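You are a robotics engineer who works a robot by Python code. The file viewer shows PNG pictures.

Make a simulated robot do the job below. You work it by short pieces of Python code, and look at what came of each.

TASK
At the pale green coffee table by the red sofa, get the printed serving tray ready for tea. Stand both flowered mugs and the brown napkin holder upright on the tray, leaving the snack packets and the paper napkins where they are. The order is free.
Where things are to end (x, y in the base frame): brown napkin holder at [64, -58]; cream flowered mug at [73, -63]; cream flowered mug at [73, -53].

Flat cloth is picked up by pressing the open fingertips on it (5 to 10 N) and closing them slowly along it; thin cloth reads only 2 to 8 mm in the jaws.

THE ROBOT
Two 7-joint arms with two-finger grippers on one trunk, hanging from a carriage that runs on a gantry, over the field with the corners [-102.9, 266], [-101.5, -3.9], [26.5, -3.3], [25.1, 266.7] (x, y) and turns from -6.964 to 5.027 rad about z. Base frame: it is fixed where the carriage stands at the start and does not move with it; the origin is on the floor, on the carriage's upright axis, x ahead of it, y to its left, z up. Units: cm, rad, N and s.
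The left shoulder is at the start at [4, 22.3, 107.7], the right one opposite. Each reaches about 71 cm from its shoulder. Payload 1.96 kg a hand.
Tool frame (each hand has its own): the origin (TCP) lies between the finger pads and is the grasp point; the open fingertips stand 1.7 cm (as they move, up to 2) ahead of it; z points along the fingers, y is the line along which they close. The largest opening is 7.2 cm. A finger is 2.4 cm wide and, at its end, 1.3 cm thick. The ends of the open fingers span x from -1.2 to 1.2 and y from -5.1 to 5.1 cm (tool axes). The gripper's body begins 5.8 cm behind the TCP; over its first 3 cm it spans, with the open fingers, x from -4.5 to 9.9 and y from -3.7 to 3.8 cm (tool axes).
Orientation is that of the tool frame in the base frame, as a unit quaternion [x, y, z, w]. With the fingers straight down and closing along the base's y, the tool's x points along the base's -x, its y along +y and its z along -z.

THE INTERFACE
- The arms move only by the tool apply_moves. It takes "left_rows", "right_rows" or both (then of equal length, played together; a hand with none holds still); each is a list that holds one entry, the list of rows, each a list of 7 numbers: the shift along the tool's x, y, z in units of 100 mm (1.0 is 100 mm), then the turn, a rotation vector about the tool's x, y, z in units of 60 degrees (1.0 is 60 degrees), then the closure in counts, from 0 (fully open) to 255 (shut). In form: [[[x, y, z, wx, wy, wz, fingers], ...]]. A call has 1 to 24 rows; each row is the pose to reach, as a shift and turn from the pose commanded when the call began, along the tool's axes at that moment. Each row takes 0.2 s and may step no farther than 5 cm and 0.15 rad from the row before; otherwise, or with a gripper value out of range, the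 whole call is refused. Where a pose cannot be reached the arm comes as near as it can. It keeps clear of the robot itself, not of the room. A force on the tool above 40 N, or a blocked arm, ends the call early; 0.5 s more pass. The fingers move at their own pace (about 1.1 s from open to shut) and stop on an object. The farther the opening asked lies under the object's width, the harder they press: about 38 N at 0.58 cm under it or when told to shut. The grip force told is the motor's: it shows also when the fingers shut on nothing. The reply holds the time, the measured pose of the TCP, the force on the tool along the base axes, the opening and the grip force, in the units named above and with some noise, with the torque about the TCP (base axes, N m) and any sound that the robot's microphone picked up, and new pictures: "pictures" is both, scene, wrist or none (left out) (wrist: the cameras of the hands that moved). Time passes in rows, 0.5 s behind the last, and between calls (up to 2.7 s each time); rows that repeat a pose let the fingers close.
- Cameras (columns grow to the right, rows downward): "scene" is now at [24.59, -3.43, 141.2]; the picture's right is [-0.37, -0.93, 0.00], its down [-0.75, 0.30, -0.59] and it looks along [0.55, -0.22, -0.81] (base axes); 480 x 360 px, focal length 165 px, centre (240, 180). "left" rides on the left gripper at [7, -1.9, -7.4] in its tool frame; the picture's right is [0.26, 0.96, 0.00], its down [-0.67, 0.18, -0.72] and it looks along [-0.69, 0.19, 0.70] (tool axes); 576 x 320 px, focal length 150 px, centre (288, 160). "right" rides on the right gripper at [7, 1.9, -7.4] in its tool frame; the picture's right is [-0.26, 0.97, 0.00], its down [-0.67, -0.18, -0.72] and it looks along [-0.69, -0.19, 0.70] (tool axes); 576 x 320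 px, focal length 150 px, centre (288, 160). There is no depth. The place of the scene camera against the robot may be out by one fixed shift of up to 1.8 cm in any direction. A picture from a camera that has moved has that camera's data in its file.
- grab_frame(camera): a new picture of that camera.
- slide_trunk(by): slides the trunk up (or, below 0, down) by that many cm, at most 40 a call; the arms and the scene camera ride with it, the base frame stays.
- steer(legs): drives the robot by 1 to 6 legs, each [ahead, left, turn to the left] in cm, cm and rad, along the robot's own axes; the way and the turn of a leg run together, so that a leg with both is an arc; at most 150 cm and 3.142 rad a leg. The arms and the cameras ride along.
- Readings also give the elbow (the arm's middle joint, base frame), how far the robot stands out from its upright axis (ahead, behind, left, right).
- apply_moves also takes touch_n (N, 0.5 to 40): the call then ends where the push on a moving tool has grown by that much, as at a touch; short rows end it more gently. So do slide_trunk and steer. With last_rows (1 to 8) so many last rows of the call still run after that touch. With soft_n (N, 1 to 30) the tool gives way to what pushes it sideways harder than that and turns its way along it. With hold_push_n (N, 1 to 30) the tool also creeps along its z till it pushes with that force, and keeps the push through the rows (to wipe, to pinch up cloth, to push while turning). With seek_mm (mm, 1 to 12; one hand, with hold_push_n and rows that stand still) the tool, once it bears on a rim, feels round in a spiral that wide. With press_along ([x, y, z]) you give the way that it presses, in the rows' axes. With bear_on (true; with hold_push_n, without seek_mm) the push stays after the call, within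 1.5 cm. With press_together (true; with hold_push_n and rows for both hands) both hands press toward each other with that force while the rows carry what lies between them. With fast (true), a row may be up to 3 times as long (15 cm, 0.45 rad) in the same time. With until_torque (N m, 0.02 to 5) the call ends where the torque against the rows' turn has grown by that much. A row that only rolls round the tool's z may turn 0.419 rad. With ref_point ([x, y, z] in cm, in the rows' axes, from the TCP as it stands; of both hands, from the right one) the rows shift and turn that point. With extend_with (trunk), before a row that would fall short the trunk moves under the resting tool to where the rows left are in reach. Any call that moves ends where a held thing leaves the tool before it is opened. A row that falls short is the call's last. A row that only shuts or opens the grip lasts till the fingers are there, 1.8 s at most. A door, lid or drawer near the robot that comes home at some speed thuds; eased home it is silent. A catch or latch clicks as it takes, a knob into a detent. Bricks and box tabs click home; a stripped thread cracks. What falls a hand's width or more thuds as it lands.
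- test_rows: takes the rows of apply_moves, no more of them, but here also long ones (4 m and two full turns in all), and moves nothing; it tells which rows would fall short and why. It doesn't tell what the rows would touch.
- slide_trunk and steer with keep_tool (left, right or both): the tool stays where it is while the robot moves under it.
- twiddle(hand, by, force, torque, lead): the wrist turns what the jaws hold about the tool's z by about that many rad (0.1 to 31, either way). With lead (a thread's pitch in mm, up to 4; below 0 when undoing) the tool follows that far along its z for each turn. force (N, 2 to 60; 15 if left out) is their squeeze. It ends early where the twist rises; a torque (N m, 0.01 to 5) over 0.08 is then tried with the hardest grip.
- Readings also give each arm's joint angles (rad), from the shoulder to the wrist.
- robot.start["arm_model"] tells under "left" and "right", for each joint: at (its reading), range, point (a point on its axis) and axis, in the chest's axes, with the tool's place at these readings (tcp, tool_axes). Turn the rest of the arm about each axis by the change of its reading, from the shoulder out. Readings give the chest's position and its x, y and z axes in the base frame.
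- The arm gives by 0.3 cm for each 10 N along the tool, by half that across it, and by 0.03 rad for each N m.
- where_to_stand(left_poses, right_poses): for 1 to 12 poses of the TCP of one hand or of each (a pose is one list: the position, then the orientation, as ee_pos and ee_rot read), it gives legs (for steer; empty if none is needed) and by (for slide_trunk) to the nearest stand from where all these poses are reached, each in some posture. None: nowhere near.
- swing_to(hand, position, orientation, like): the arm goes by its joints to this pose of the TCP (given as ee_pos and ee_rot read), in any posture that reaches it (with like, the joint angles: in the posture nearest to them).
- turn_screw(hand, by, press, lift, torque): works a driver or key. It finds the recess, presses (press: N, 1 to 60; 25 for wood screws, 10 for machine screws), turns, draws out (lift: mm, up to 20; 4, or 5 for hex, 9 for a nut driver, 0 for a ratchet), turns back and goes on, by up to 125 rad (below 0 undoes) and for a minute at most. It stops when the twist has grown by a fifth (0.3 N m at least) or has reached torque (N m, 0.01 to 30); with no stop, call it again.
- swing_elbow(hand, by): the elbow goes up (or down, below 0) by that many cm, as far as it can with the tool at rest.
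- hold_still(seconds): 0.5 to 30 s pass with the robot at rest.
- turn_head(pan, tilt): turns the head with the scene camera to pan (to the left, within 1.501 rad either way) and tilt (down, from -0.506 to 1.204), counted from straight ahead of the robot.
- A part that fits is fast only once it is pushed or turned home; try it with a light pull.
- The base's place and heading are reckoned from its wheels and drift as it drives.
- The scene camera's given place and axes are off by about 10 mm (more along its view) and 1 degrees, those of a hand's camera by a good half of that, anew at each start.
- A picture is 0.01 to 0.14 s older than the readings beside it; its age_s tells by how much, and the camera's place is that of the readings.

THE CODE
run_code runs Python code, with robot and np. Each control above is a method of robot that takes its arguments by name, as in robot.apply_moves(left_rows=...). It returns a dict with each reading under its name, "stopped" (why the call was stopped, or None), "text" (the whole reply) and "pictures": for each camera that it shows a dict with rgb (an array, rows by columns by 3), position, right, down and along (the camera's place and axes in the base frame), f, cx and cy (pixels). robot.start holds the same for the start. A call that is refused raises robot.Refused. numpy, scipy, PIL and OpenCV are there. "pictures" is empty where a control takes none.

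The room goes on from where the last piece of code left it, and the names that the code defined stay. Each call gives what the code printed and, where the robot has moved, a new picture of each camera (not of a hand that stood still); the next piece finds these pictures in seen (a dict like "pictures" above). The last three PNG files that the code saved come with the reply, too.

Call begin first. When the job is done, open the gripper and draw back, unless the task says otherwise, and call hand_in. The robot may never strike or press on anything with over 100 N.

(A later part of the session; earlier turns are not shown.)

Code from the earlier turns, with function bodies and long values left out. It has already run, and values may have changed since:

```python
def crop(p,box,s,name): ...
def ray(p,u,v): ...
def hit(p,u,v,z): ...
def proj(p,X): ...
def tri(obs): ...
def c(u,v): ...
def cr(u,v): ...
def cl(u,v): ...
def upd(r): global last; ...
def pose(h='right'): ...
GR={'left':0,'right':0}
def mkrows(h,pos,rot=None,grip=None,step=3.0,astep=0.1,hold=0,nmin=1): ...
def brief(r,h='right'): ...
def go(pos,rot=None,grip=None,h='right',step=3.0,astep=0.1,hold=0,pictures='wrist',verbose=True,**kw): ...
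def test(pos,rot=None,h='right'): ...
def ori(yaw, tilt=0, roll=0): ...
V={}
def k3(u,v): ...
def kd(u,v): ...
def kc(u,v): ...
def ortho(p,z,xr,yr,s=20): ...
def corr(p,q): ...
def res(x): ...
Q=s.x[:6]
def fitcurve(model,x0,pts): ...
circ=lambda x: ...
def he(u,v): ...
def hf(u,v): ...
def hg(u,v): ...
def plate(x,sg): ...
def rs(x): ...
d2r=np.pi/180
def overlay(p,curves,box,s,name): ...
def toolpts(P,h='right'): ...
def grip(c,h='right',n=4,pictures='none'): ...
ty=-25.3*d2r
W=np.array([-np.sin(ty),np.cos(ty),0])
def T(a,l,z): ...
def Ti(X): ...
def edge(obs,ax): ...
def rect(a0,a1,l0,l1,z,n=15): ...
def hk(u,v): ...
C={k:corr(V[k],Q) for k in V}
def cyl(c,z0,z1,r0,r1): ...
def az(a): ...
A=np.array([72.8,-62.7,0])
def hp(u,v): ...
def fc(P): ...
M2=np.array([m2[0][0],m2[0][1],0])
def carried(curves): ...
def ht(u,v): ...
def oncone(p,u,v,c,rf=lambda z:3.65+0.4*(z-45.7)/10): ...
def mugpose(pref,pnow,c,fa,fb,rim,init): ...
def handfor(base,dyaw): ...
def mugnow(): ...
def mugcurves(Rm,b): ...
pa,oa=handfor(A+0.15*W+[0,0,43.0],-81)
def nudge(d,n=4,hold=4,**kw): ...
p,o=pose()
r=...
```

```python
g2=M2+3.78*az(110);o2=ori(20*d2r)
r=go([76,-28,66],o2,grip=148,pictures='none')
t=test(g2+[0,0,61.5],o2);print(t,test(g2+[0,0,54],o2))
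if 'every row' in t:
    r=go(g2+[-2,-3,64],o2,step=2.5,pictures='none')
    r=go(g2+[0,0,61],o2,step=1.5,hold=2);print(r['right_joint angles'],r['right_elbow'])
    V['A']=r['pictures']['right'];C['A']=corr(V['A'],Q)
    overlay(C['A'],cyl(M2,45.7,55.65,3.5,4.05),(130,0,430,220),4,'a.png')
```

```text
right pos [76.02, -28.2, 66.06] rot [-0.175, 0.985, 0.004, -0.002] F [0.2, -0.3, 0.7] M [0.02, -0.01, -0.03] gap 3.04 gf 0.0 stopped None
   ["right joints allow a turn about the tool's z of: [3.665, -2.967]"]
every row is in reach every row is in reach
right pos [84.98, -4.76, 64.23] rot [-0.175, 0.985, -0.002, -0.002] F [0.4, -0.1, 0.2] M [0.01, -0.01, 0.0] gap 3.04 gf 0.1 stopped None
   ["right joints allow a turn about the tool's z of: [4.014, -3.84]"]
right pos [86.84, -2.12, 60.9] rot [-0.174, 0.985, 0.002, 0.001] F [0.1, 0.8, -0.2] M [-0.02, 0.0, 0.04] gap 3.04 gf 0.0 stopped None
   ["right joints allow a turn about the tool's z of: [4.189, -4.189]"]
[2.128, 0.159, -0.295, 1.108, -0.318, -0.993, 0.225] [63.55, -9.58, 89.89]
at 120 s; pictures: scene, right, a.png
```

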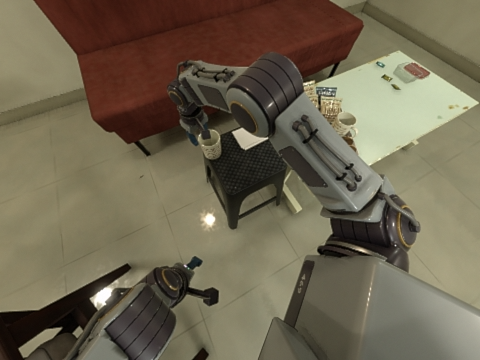

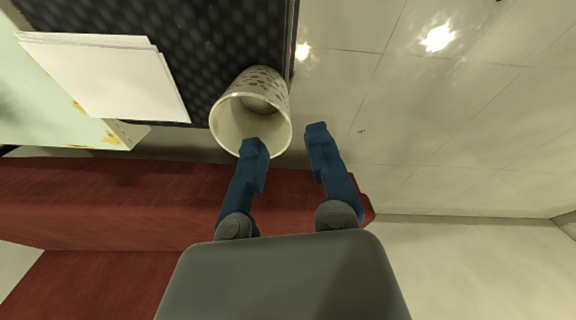

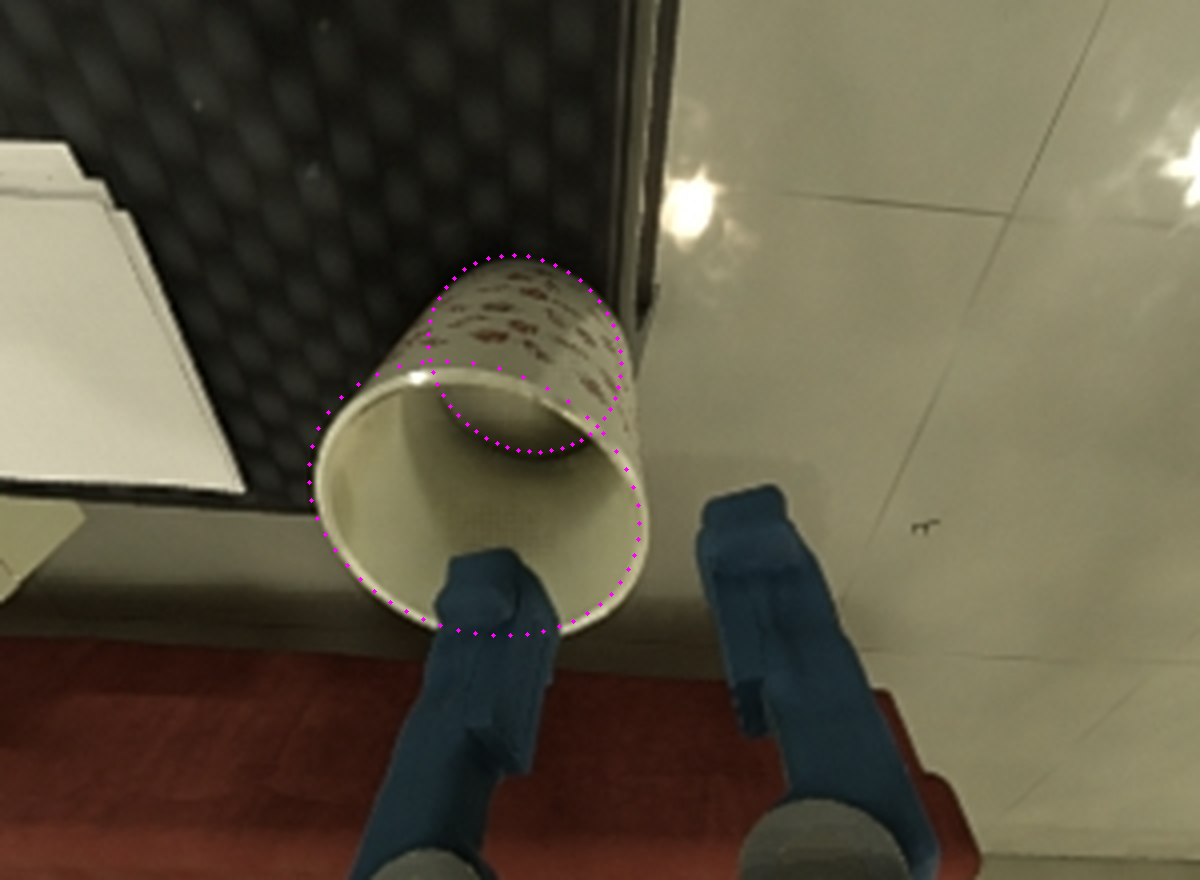

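```python
P=np.array([hit(C['A'],*ht(*a),55.65) for a in [(318,480),(360,402),(450,375),(550,398),(620,452),(645,530),(600,615),(400,608),(340,550)]])
x,e=fc(P);print(x,e)
M2=np.array([x[0],x[1],0]);g2=M2+3.8*az(110)
r=go(g2+[0,0,57.9],o2,step=1.0,hold=2,touch_n=3,pictures='none')
r=go(g2+[0,0,53.9],o2,step=0.7,hold=2,touch_n=3);print(g2)
V['B']=r['pictures']['right'];C['B']=corr(V['B'],Q)
overlay(C['B'],cyl(M2,45.7,55.65,3.5,4.05),(130,0,430,260),4,'a.png')
```

```text
[88.45 -5.35  4.04] [ 0.04  0.01 -0.04 -0.03  0.05 -0.01  0.01 -0.02 -0.  ]
right pos [87.1, -1.69, 57.8] rot [-0.174, 0.985, 0.002, 0.001] F [-0.9, 0.1, -0.2] M [-0.05, 0.0, -0.03] gap 3.04 gf 0.1 stopped None
   ["right joints allow a turn about the tool's z of: [4.189, -4.189]"]
right pos [87.15, -1.75, 53.92] rot [-0.175, 0.984, -0.001, -0.002] F [-1.1, -0.9, -0.7] M [-0.04, 0.0, 0.0] gap 3.04 gf 0.1 stopped None
   ["right joints allow a turn about the tool's z of: [4.014, -4.189]"]
[87.15 -1.77  0.  ]
at 124 s; pictures: scene, right, a.png
```

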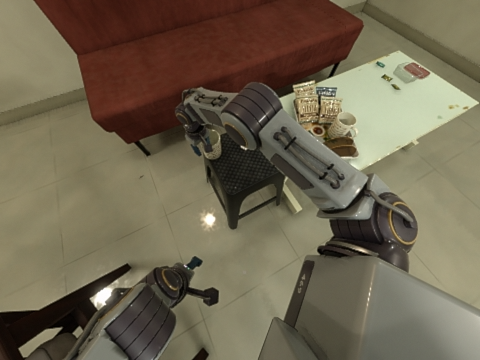

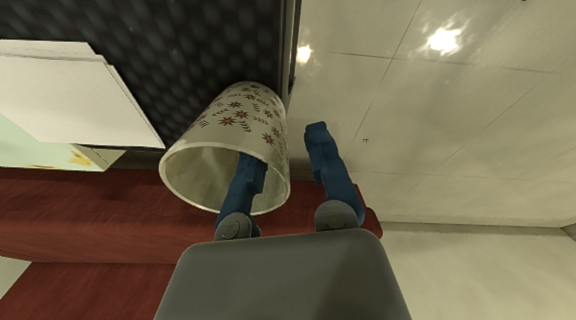

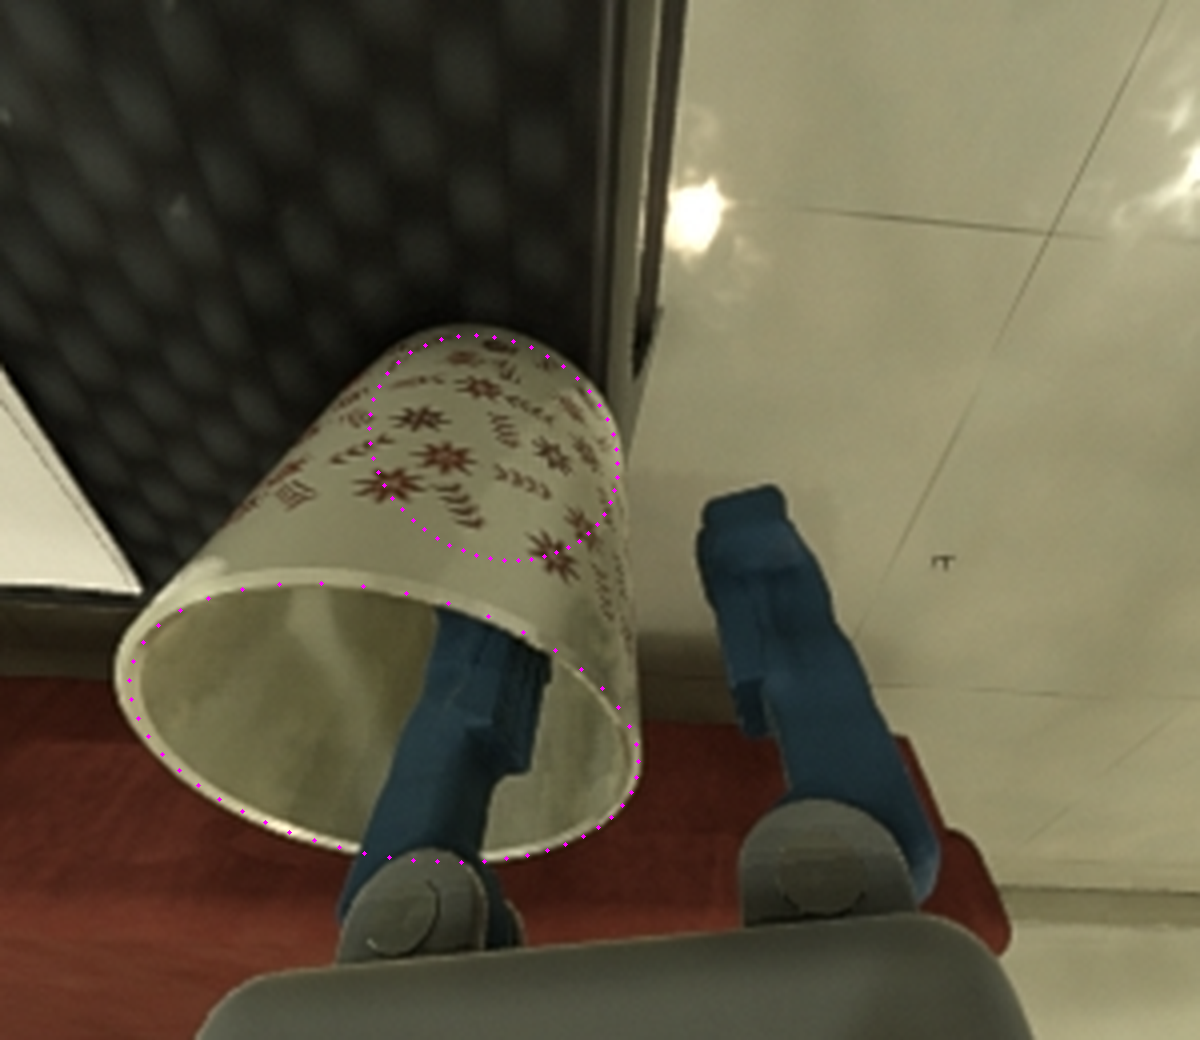

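```python
r=upd(robot.apply_moves(right_rows=[[[0,0,0,0,0,0,c] for c in (165,180,195,210,222,234,246,255,255,255)]],pictures='wrist'));GR['right']=255;brief(r)
if 0.25<r['right_finger_gap']<0.9:
    p,o=pose();gp=(p.copy(),o)
    r=go(p+[0,0,2],step=0.4,hold=2,pictures='none')
    r=go(p+[-3,-5,9],step=1.2,hold=3)
V['D']=r['pictures']['right'];C['D']=corr(V['D'],Q)
crop(V['D'],(130,0,430,260),4,'a.png')
```

```text
right pos [87.12, -1.78, 53.94] rot [-0.173, 0.985, -0.001, -0.003] F [-0.1, -1.0, 0.8] M [-0.01, 0.02, -0.03] gap 0.46 gf 36.1 stopped None
   ["right joints allow a turn about the tool's z of: [4.014, -4.189]"]
right pos [87.07, -1.72, 55.91] rot [-0.173, 0.985, -0.002, 0.002] F [0.1, -0.1, -1.6] M [0.09, 0.05, -0.02] gap 0.46 gf 36.3 stopped None
   ["right joints allow a turn about the tool's z of: [4.189, -4.189]"]
right pos [84.14, -6.74, 62.99] rot [-0.173, 0.985, -0.002, 0.001] F [0.4, 0.2, -2.4] M [0.11, 0.03, 0.02] gap 0.46 gf 35.8 stopped None
   ["right joints allow a turn about the tool's z of: [4.014, -3.84]"]
at 131 s; pictures: scene, right, a.png
```

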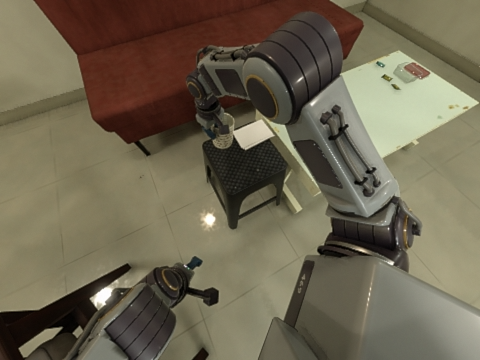

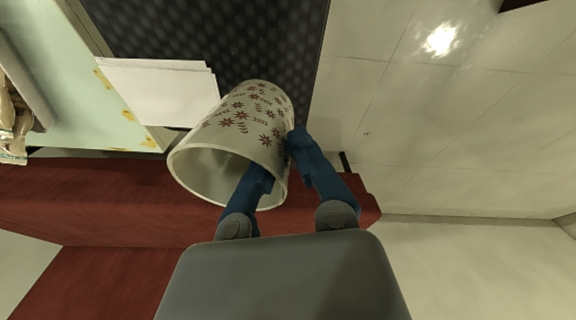

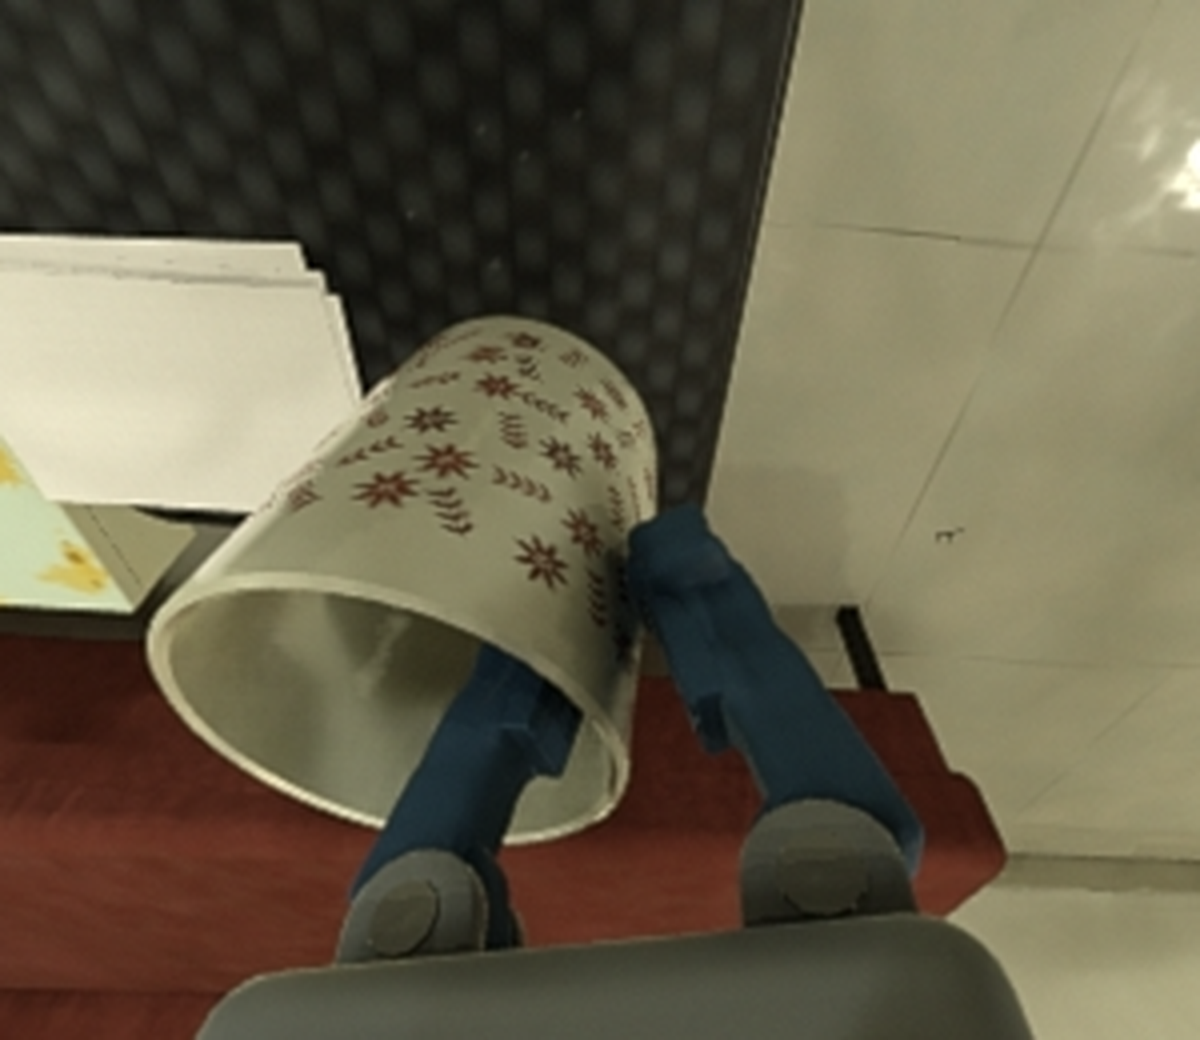

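```python
fa=[ht(*a) for a in [(390,485),(445,457),(420,418),(480,388),(553,455),(553,555),(583,527),(585,452),(463,358),(497,345),(293,494)]]
fb=[ht(*a) for a in [(385,490),(446,460),(431,419),(495,385),(561,456),(541,561),(584,532),(601,451),(486,354),(524,341),(302,494)]]
rim=[ht(*a) for a in [(147,650),(190,593),(290,573),(420,598),(550,668),(629,770),(560,837),(260,783),(170,712)]]
M2r=M2+[-0.1,-0.05,0]
Rm,bm=mugpose(C['B'],C['D'],M2r,fa,fb,rim,M2+[-3,-5,54.7])
print(Rm.as_rotvec()/d2r,bm,'axis',Rm.apply([0,0,1]))
p,o=pose();inh=(o.inv()*Rm,o.inv().apply(bm-p));print('in tool',o.inv().apply(Rm.as_rotvec())/d2r,inh[1])
# holder's far plate position
for uv,k,f_ in [((545,25),'z',lambda u,v:(100+u/4,v/4)),((893,325),'z',lambda u,v:(100+u/4,v/4))]:
    print('far plate foot',Ti(hit(C[k],*f_(*uv),42.5)))
B=T(10.45,13.2,0);print(B)
pm,om=handfor([76,-32,56],-5);pb,ob=handfor(B+[0,0,54],-5)
r=go(pm,om,step=2.0,astep=0.08,pictures='none')
t=test(pb,ob);print(t)
if 'every row' in t:
    r=go(pb,ob,step=2.0,astep=0.08,hold=2);print(r['right_joint angles'],mugnow()[1])
    V['E']=r['pictures']['right'];C['E']=corr(V['E'],Q)
    overlay(C['E'],mugcurves(*mugnow())+[rect(0,19,0,20.7,42.2),cyl(B,42.2,42.2,3.5,3.5)[0]]+cyl([72.9,-62.6],42.2,52.15,3.5,4.05),(100,0,430,260),4,'a.png')
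```

```text
[[-4.0, -0.0, 7.7], [-3.9, 0.6, 6.6], [-3.9, -0.1, 5.3], [-3.7, 0.6, 3.7], [-3.2, 2.2, 5.0], [-3.1, 2.5, 8.0], [-2.7, 2.9, 6.6], [-2.6, 2.7, 3.9], [-3.7, -0.0, 2.3], [-3.7, 0.5, 1.2], [-3.7, -1.5, 7.7]] 0.44168023333021983
[6.22 1.51 2.88] [85.45 -9.6  54.61] axis [ 0.03 -0.11  0.99]
in tool [-6.36 -0.71 -2.87] [-0.25 -3.1   8.39]
far plate foot [ 5.31  0.19 42.5 ]
far plate foot [ 5.39 15.29 42.5 ]
[ 73.64 -52.98   0.  ]
right pos [74.96, -28.14, 64.26] rot [-0.104, 0.993, -0.056, -0.001] F [1.0, 0.5, -3.0] M [0.07, 0.04, 0.01] gap 0.46 gf 35.7 stopped None
   ["right joints allow a turn about the tool's z of: [3.665, -2.967]"]
every row is in reach
right pos [72.79, -48.96, 61.79] rot [-0.105, 0.993, -0.06, 0.001] F [0.0, 0.3, -2.1] M [0.1, 0.03, 0.01] gap 0.46 gf 35.9 stopped None
   ["right joints allow a turn about the tool's z of: [4.014, -2.793]"]
[2.592, 0.689, -1.396, 1.534, -0.478, -0.686, -0.679] [ 73.8  -52.92  53.83]
at 137 s; pictures: scene, right, a.png
```

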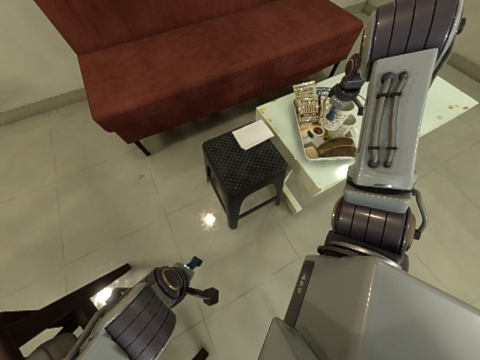

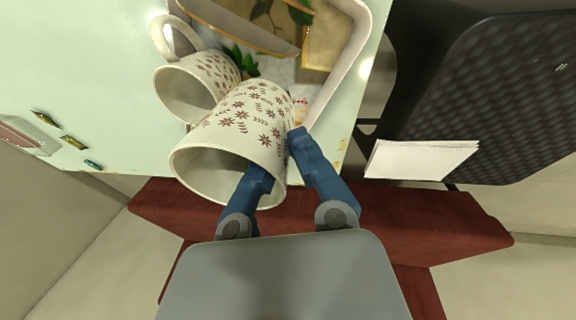

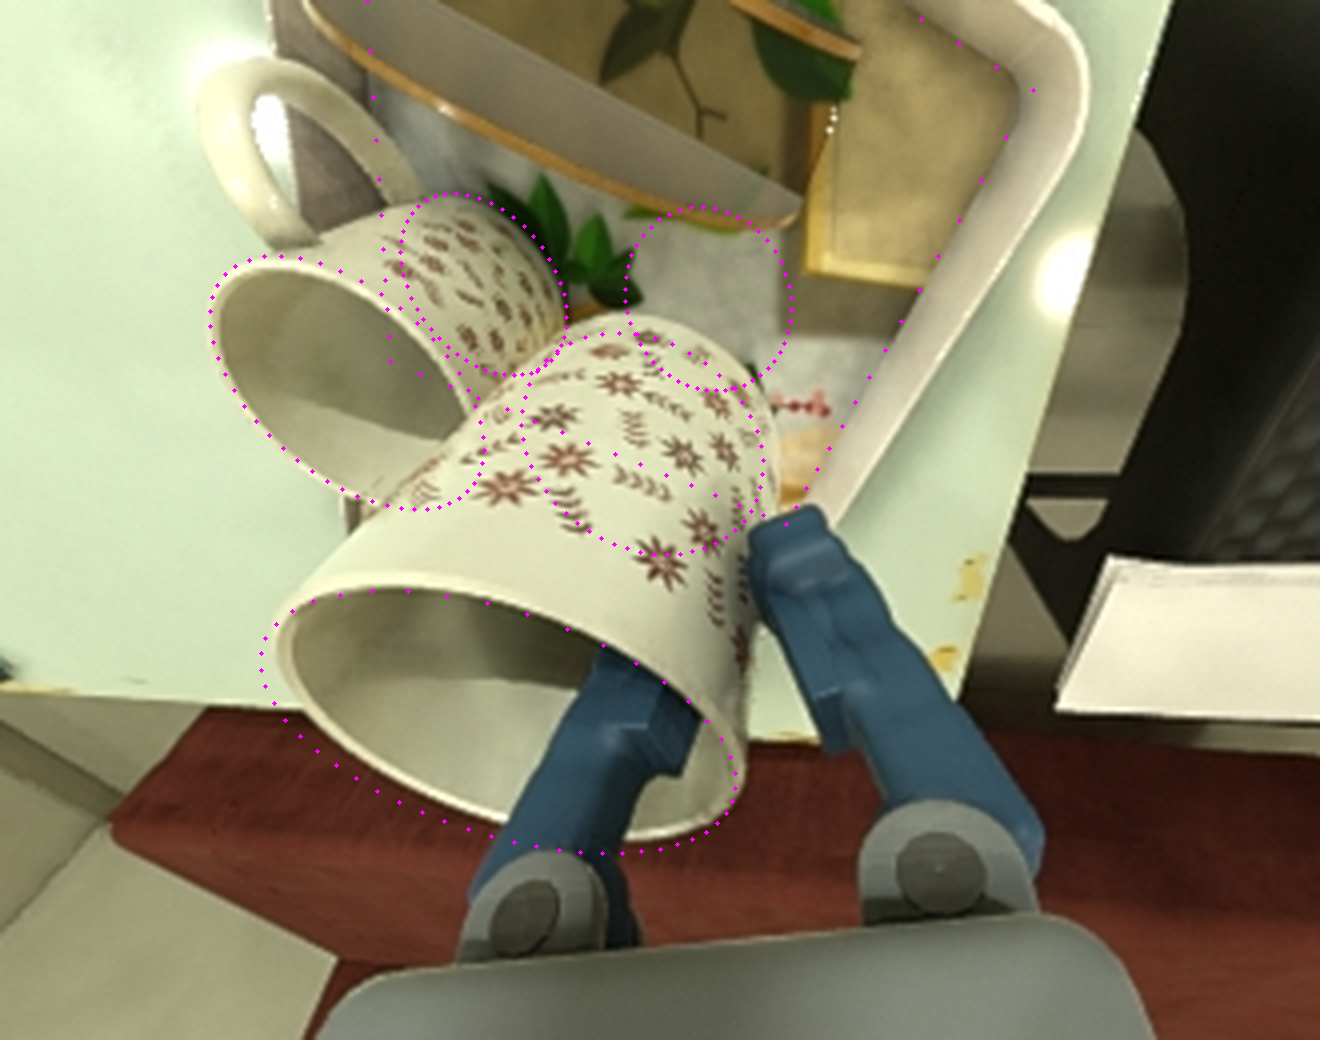

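```python
def hE(u,v): return 100+u/4,v/4
fb=[hE(*a) for a in [(507,486),(567,458),(553,415),(619,383),(683,455),(660,561),(704,531),(724,451),(609,351),(649,338),(426,493)]]
rim=[hE(*a) for a in [(275,645),(320,592),(410,571),(540,592),(670,668),(745,770),(680,835),(390,783),(300,708)]]
Rm,bm=mugpose(C['B'],C['E'],M2r,fa,fb,rim,mugnow()[1])
p,o=pose();inh=(o.inv()*Rm,o.inv().apply(bm-p));print(bm,'in tool',o.inv().apply(Rm.as_rotvec())/d2r,inh[1])
pb,ob=handfor(B+[0,0,47.5],-5)
r=go(pb,ob,step=1.0,hold=2,touch_n=3.5);print(mugnow()[1])
V['F']=r['pictures']['right'];C['F']=corr(V['F'],Q)
overlay(C['F'],mugcurves(*mugnow())+[cyl(B,42.2,42.2,3.5,3.5)[0]],(100,0,430,260),4,'a.png')
crop(robot.grab_frame(camera='scene')['pictures']['scene'],(280,70,390,180),8,'b.png')
```

```text
[[-4.0, -0.0, 7.7], [-3.9, 0.6, 6.6], [-3.9, -0.1, 5.3], [-3.7, 0.6, 3.7], [-3.2, 2.2, 5.0], [-3.1, 2.5, 8.0], [-2.7, 2.9, 6.6], [-2.6, 2.7, 3.9], [-3.7, -0.0, 2.3], [-3.7, 0.5, 1.2], [-3.7, -1.5, 7.7]] 0.6038067231448676
[ 73.67 -52.67  53.65] in tool [-0.57  0.67  4.67] [-0.17 -2.82  8.53]
right pos [72.67, -49.35, 55.53] rot [-0.104, 0.992, -0.066, 0.006] F [-0.2, 0.4, -3.4] M [0.1, 0.05, 0.02] gap 0.46 gf 35.9 stopped None
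   ["right joints allow a turn about the tool's z of: [4.014, -2.793]"]
[ 73.64 -53.15  47.44]
at 140 s; pictures: scene, right, a.png, b.png
```

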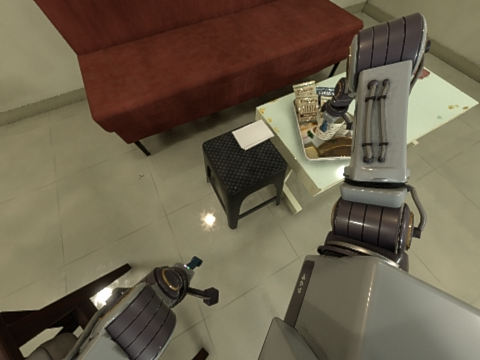

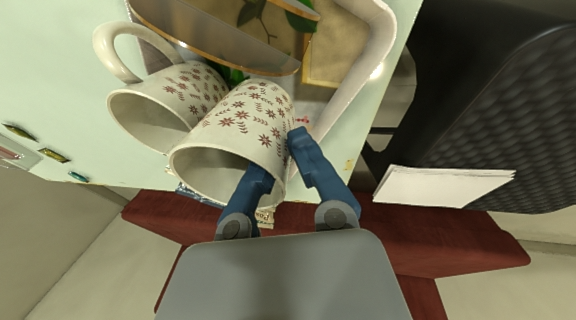

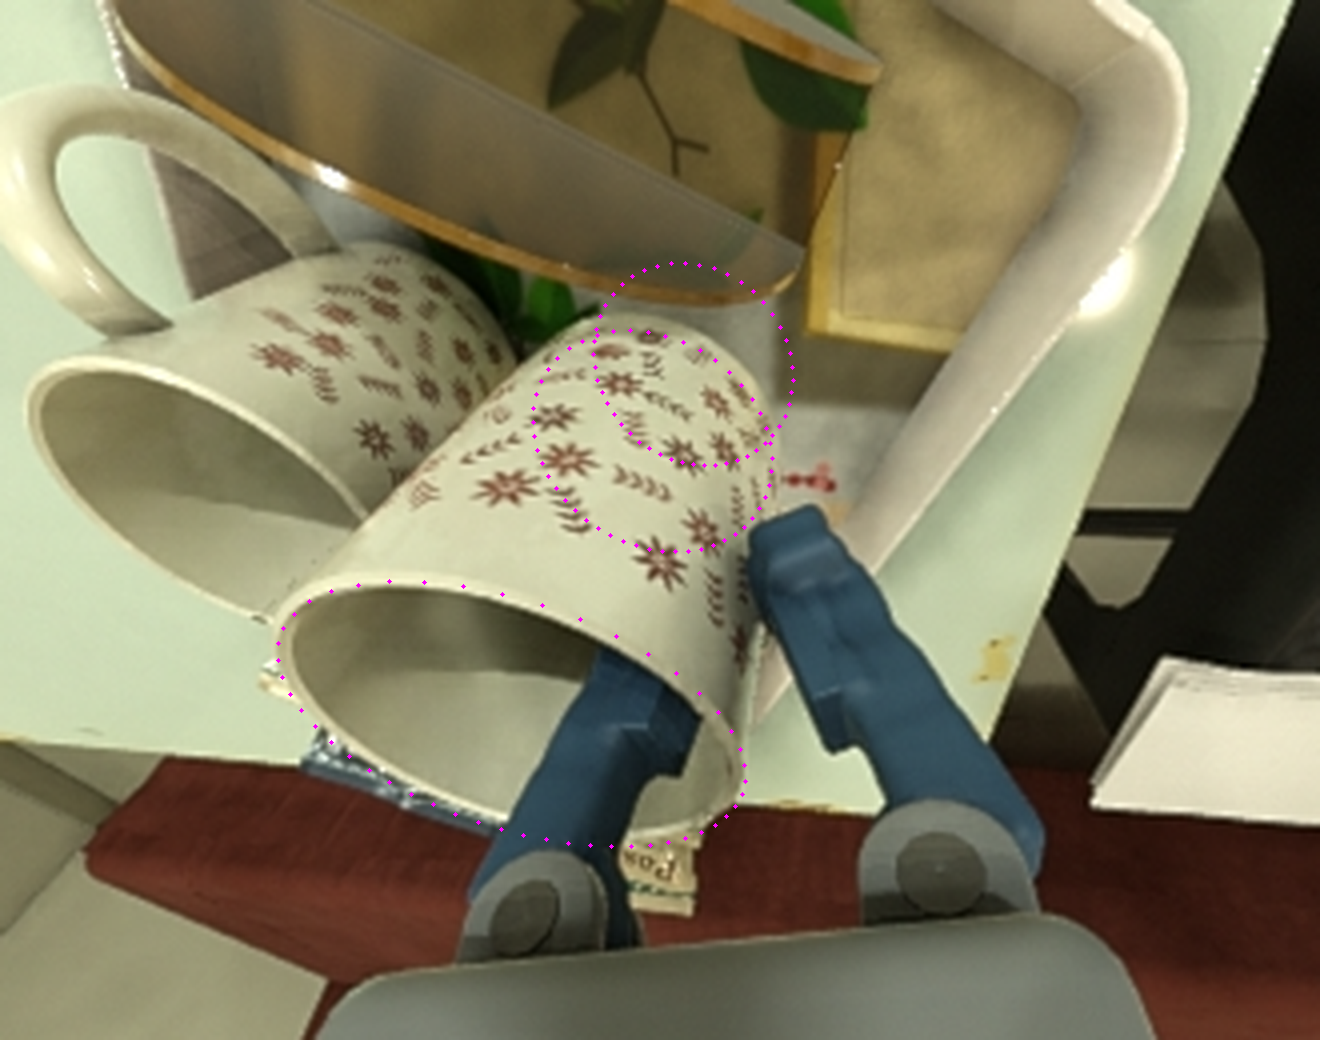

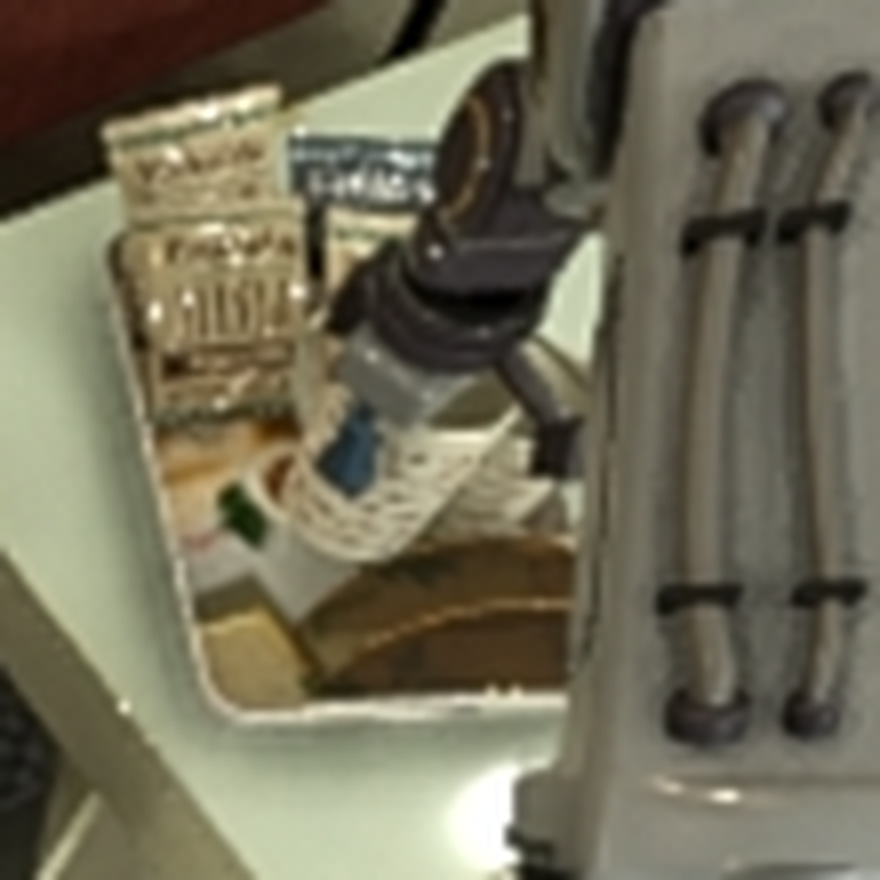

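```python
pb,ob=handfor(B+[0,0,43.2],-5)
r=go(pb,ob,step=0.5,hold=2,touch_n=3.5,pictures='none');print(mugnow()[1])
if not r['stopped']:
    p,o=pose()
    r=go(p+[0,0,-1.8],step=0.1,touch_n=3.5);print(mugnow()[1])
r=upd(robot.hold_still(seconds=1.5));brief(r);print(r.get('right_mean force'))
```

```text
right pos [72.71, -49.04, 51.33] rot [-0.1, 0.993, -0.062, 0.002] F [-0.1, -0.4, -3.1] M [0.1, 0.06, 0.02] gap 0.46 gf 36.1 stopped None
   ["right joints allow a turn about the tool's z of: [4.014, -2.967]"]
[ 73.58 -52.79  43.21]
right pos [72.76, -48.98, 50.3] rot [-0.1, 0.993, -0.062, 0.002] F [-0.3, 0.5, -3.1] M [0.11, 0.06, 0.01] gap 0.46 gf 36.1 stopped stopped in row 13 (right hand): the force on the tool changed by as much as was asked; the commanded pose now lies on the row's line, as far along as the tool got
   ["right joints allow a turn about the tool's z of: [4.189, -2.967]", "stopped in row 13 (right hand): the force on the tool changed by as much as was asked; the commanded pose now lies on the row's line, as far along as the tool got"]
[ 73.63 -52.73  42.18]
right pos [72.77, -48.98, 50.31] rot [-0.1, 0.993, -0.062, 0.002] F [0.0, -0.5, -2.3] M [0.08, 0.03, 0.01] gap 0.46 gf 35.8 stopped None
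[-0.09, -0.15, -2.54]
at 147 s; pictures: scene, right
```

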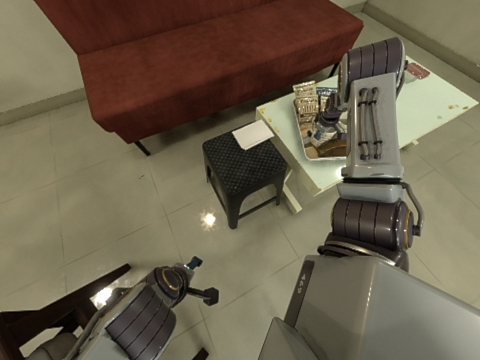

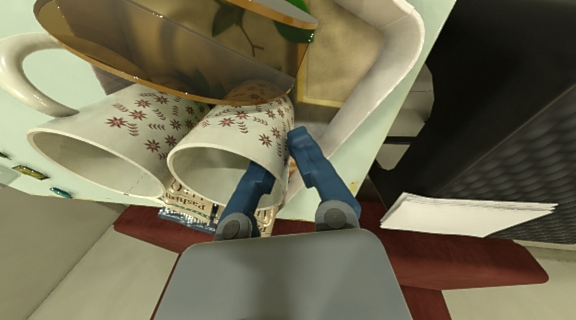

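```python
r=nudge([0,0,-0.15],touch_n=7)
if r.get('right_mean force',r['right_force'])[2]<-1: r=nudge([0,0,-0.1],touch_n=7)
fz=r.get('right_mean force',r['right_force'])[2]
if fz>-1:
    r=upd(robot.apply_moves(right_rows=[[[0,0,0,0,0,0,c] for c in (240,228,215,200,185,170,165,165,165)]],pictures='wrist'));GR['right']=165;brief(r)
    crop(r['pictures']['right'],(0,0,430,260),3,'a.png')
    p,o=pose()
    r=go(p+[0,0,5],step=0.7,touch_n=3,pictures='none')
    if not r['stopped']:
        r=go([75,-50,65],ori(20*d2r),step=2,hold=1)
        V['G']=r['pictures']['right'];C['G']=corr(V['G'],Q)
        overlay(C['G'],cyl([72.9,-62.6],42.2,52.15,3.5,4.05)+cyl([73.6,-52.75],42.2,52.15,3.5,4.05)+[rect(0,19,0,20.7,42.2)],(100,0,460,220),4,'b.png')
```

```text
right pos [72.76, -49.2, 50.34] rot [-0.1, 0.993, -0.065, 0.003] F [0.3, 0.6, 0.7] M [0.02, -0.03, -0.02] gap 0.46 gf 35.6 stopped None
   ["right joints allow a turn about the tool's z of: [4.189, -2.967]"]
[-0.11, 0.6, -0.17]
right pos [72.76, -49.03, 50.19] rot [-0.1, 0.993, -0.061, 0.0] F [0.7, 0.0, 0.3] M [0.02, 0.01, 0.04] gap 2.52 gf 0.1 stopped None
   ["right joints allow a turn about the tool's z of: [4.189, -2.967]"]
right pos [72.79, -49.22, 55.15] rot [-0.1, 0.993, -0.061, 0.001] F [-0.9, 0.0, -0.3] M [-0.02, -0.05, 0.01] gap 2.52 gf 0.1 stopped None
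   ["right joints allow a turn about the tool's z of: [4.014, -2.967]"]
right pos [74.96, -49.91, 65.02] rot [-0.173, 0.985, -0.004, 0.0] F [0.3, -1.1, 0.1] M [-0.02, 0.0, 0.02] gap 2.52 gf 0.0 stopped None
   ["right joints allow a turn about the tool's z of: [4.189, -2.793]"]
at 155 s; pictures: scene, right, a.png, b.png
```

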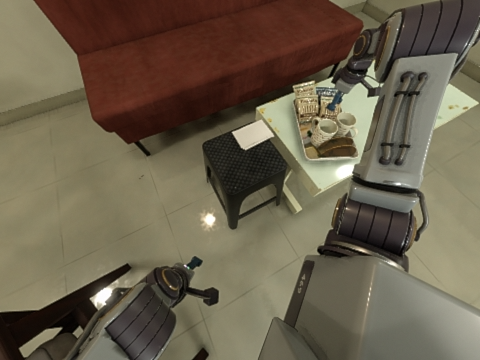

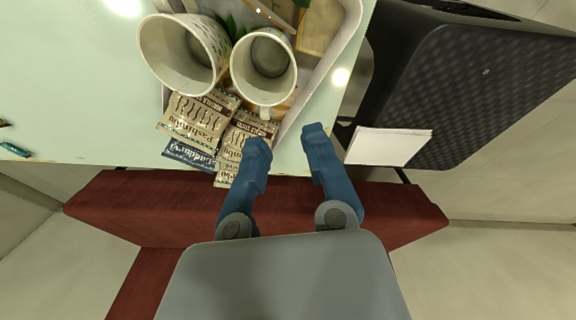

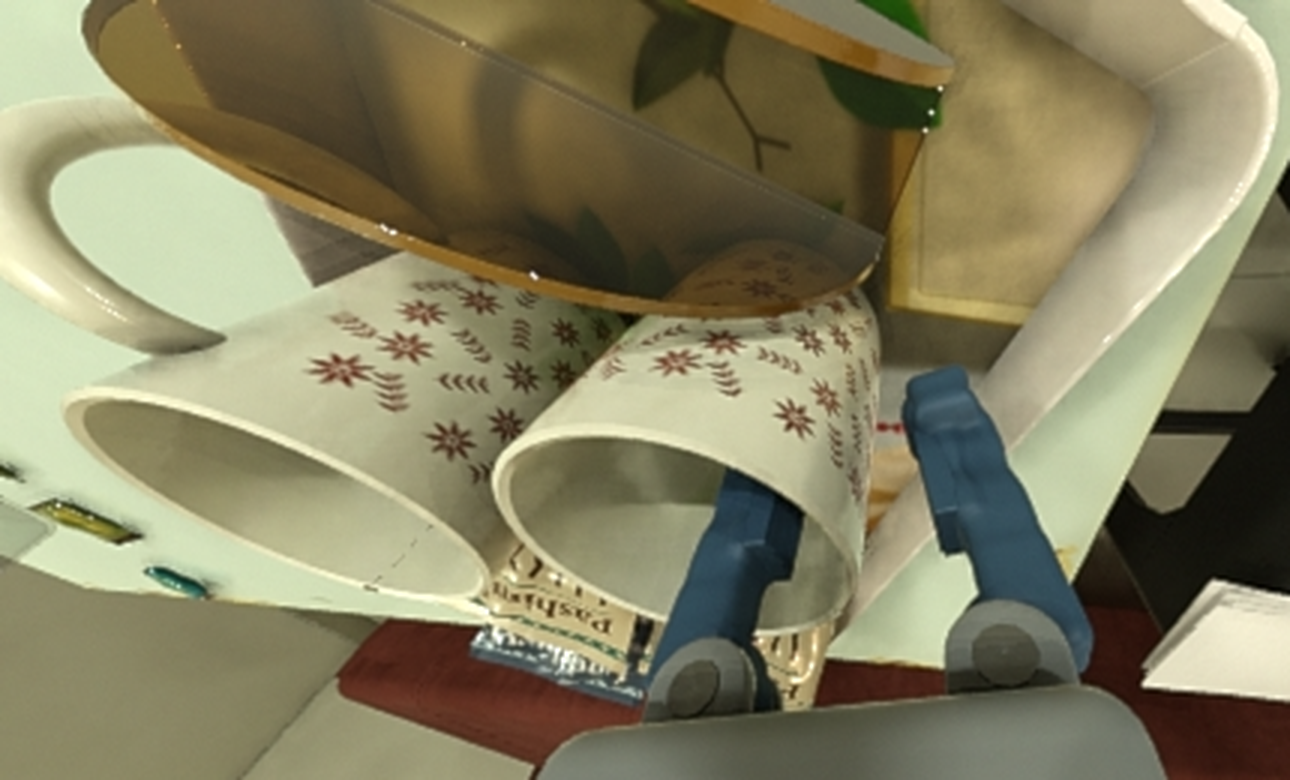

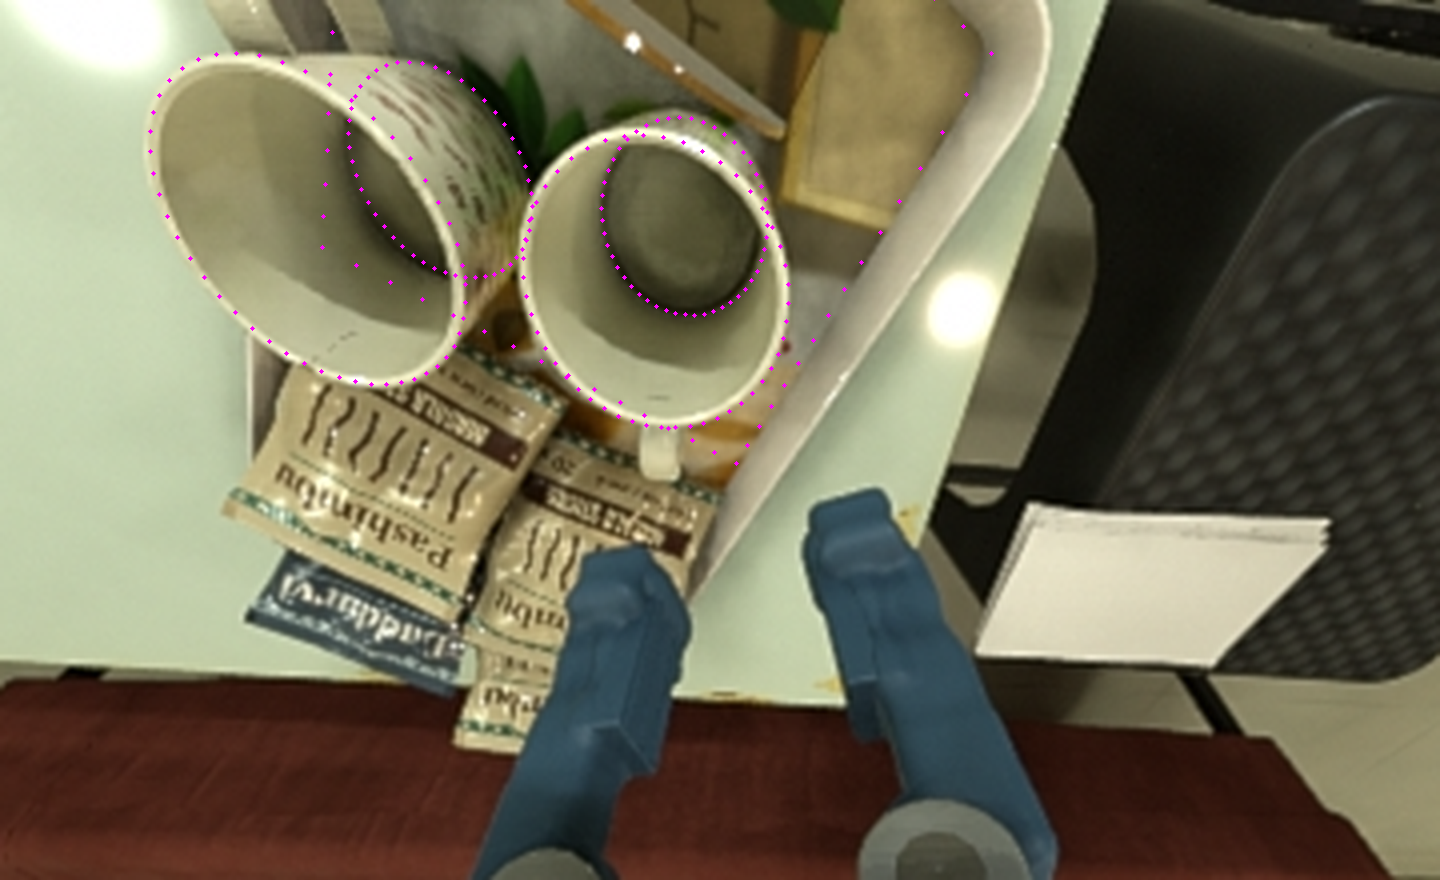

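```python
r=go([62,-49,66],ori(-0.4,0.0),grip=0,step=2,hold=3)
V['H']=r['pictures']['right'];C['H']=corr(V['H'],Q)
Hn=[64.75,-54.85,42.2,ty,7.5,8.7,2.35]
overlay(C['H'],cyl([72.9,-62.6],42.2,52.15,3.5,4.05)[1:]+cyl([73.6,-52.75],42.2,52.15,3.5,4.05)[1:]+[plate(Hn,1),plate(Hn,-1),rect(0,19,0,20.7,42.2),[[83.95,-34.29,45.07],[82.87,-18.67,46.],[76.1,-68.3,42.66],[81.37,-58.55,43.66]]],(150,0,490,220),4,'a.png')
r=upd(robot.slide_trunk(by=18));print(r['stopped'],r['chest position'])
r=go([66,-20,84],ori(0.5),pictures='none')
r=upd(robot.hold_still(seconds=2))
sc=robot.grab_frame(camera='scene')['pictures']['scene'];crop(sc,(190,90,370,230),6,'b.png')
```

```text
right pos [62.05, -48.84, 66.09] rot [0.198, 0.98, 0.001, 0.0] F [-0.9, 0.5, 0.3] M [-0.01, -0.02, 0.02] gap 7.19 gf 0.0 stopped None
   ["right joints allow a turn about the tool's z of: [3.316, -2.967]"]
None [25.77, -2.39, 96.83]
right pos [66.13, -19.84, 84.2] rot [-0.246, 0.969, 0.0, -0.001] F [1.1, 0.3, 0.5] M [-0.01, -0.01, 0.0] gap 7.19 gf 0.1 stopped None
   ["right joints allow a turn about the tool's z of: [3.491, -2.618]"]
at 165 s; pictures: scene, right, left, a.png, b.png
```

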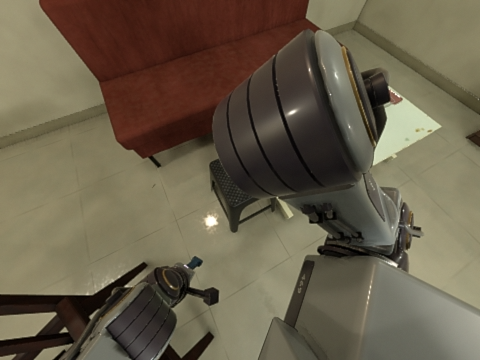

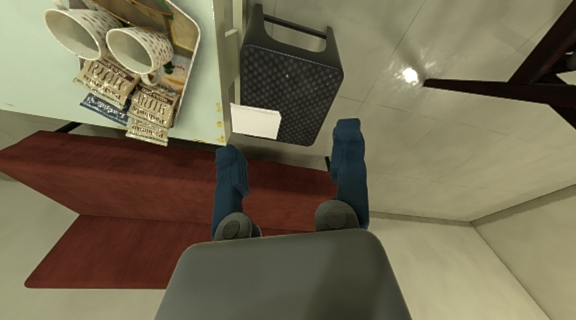

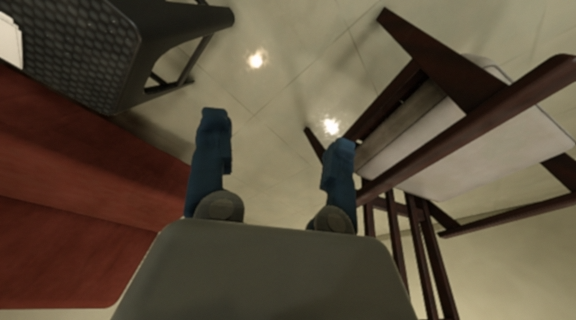

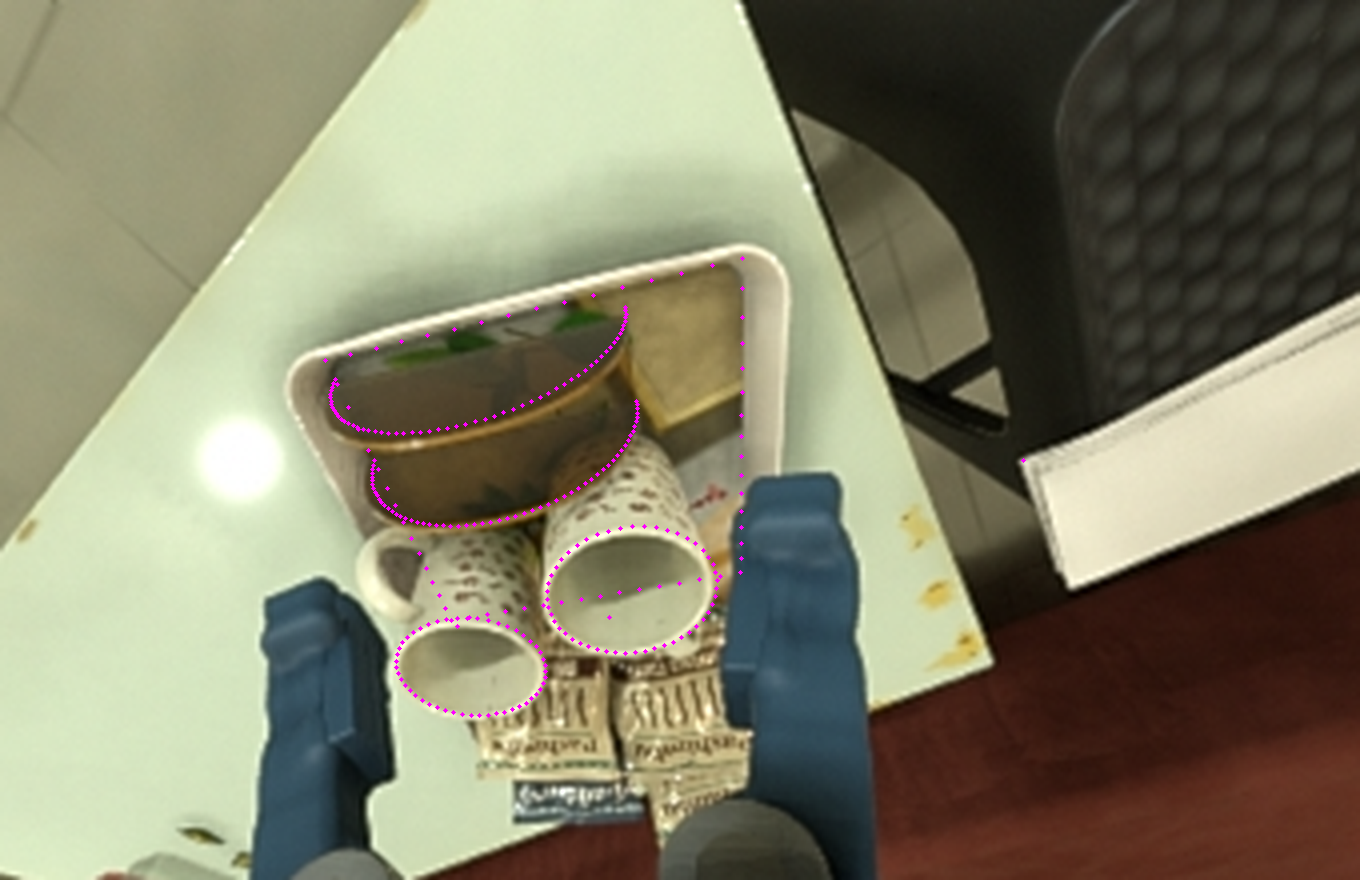

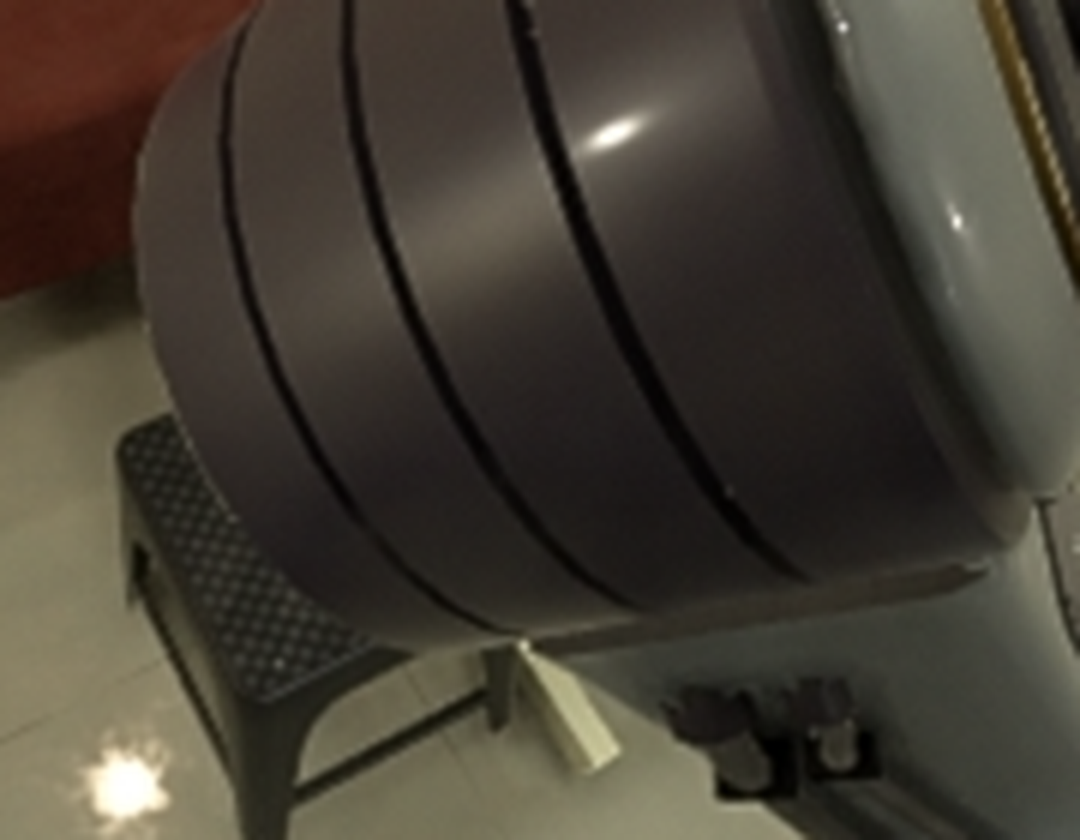

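Request:
hand_in()

```text
Handed in.
```

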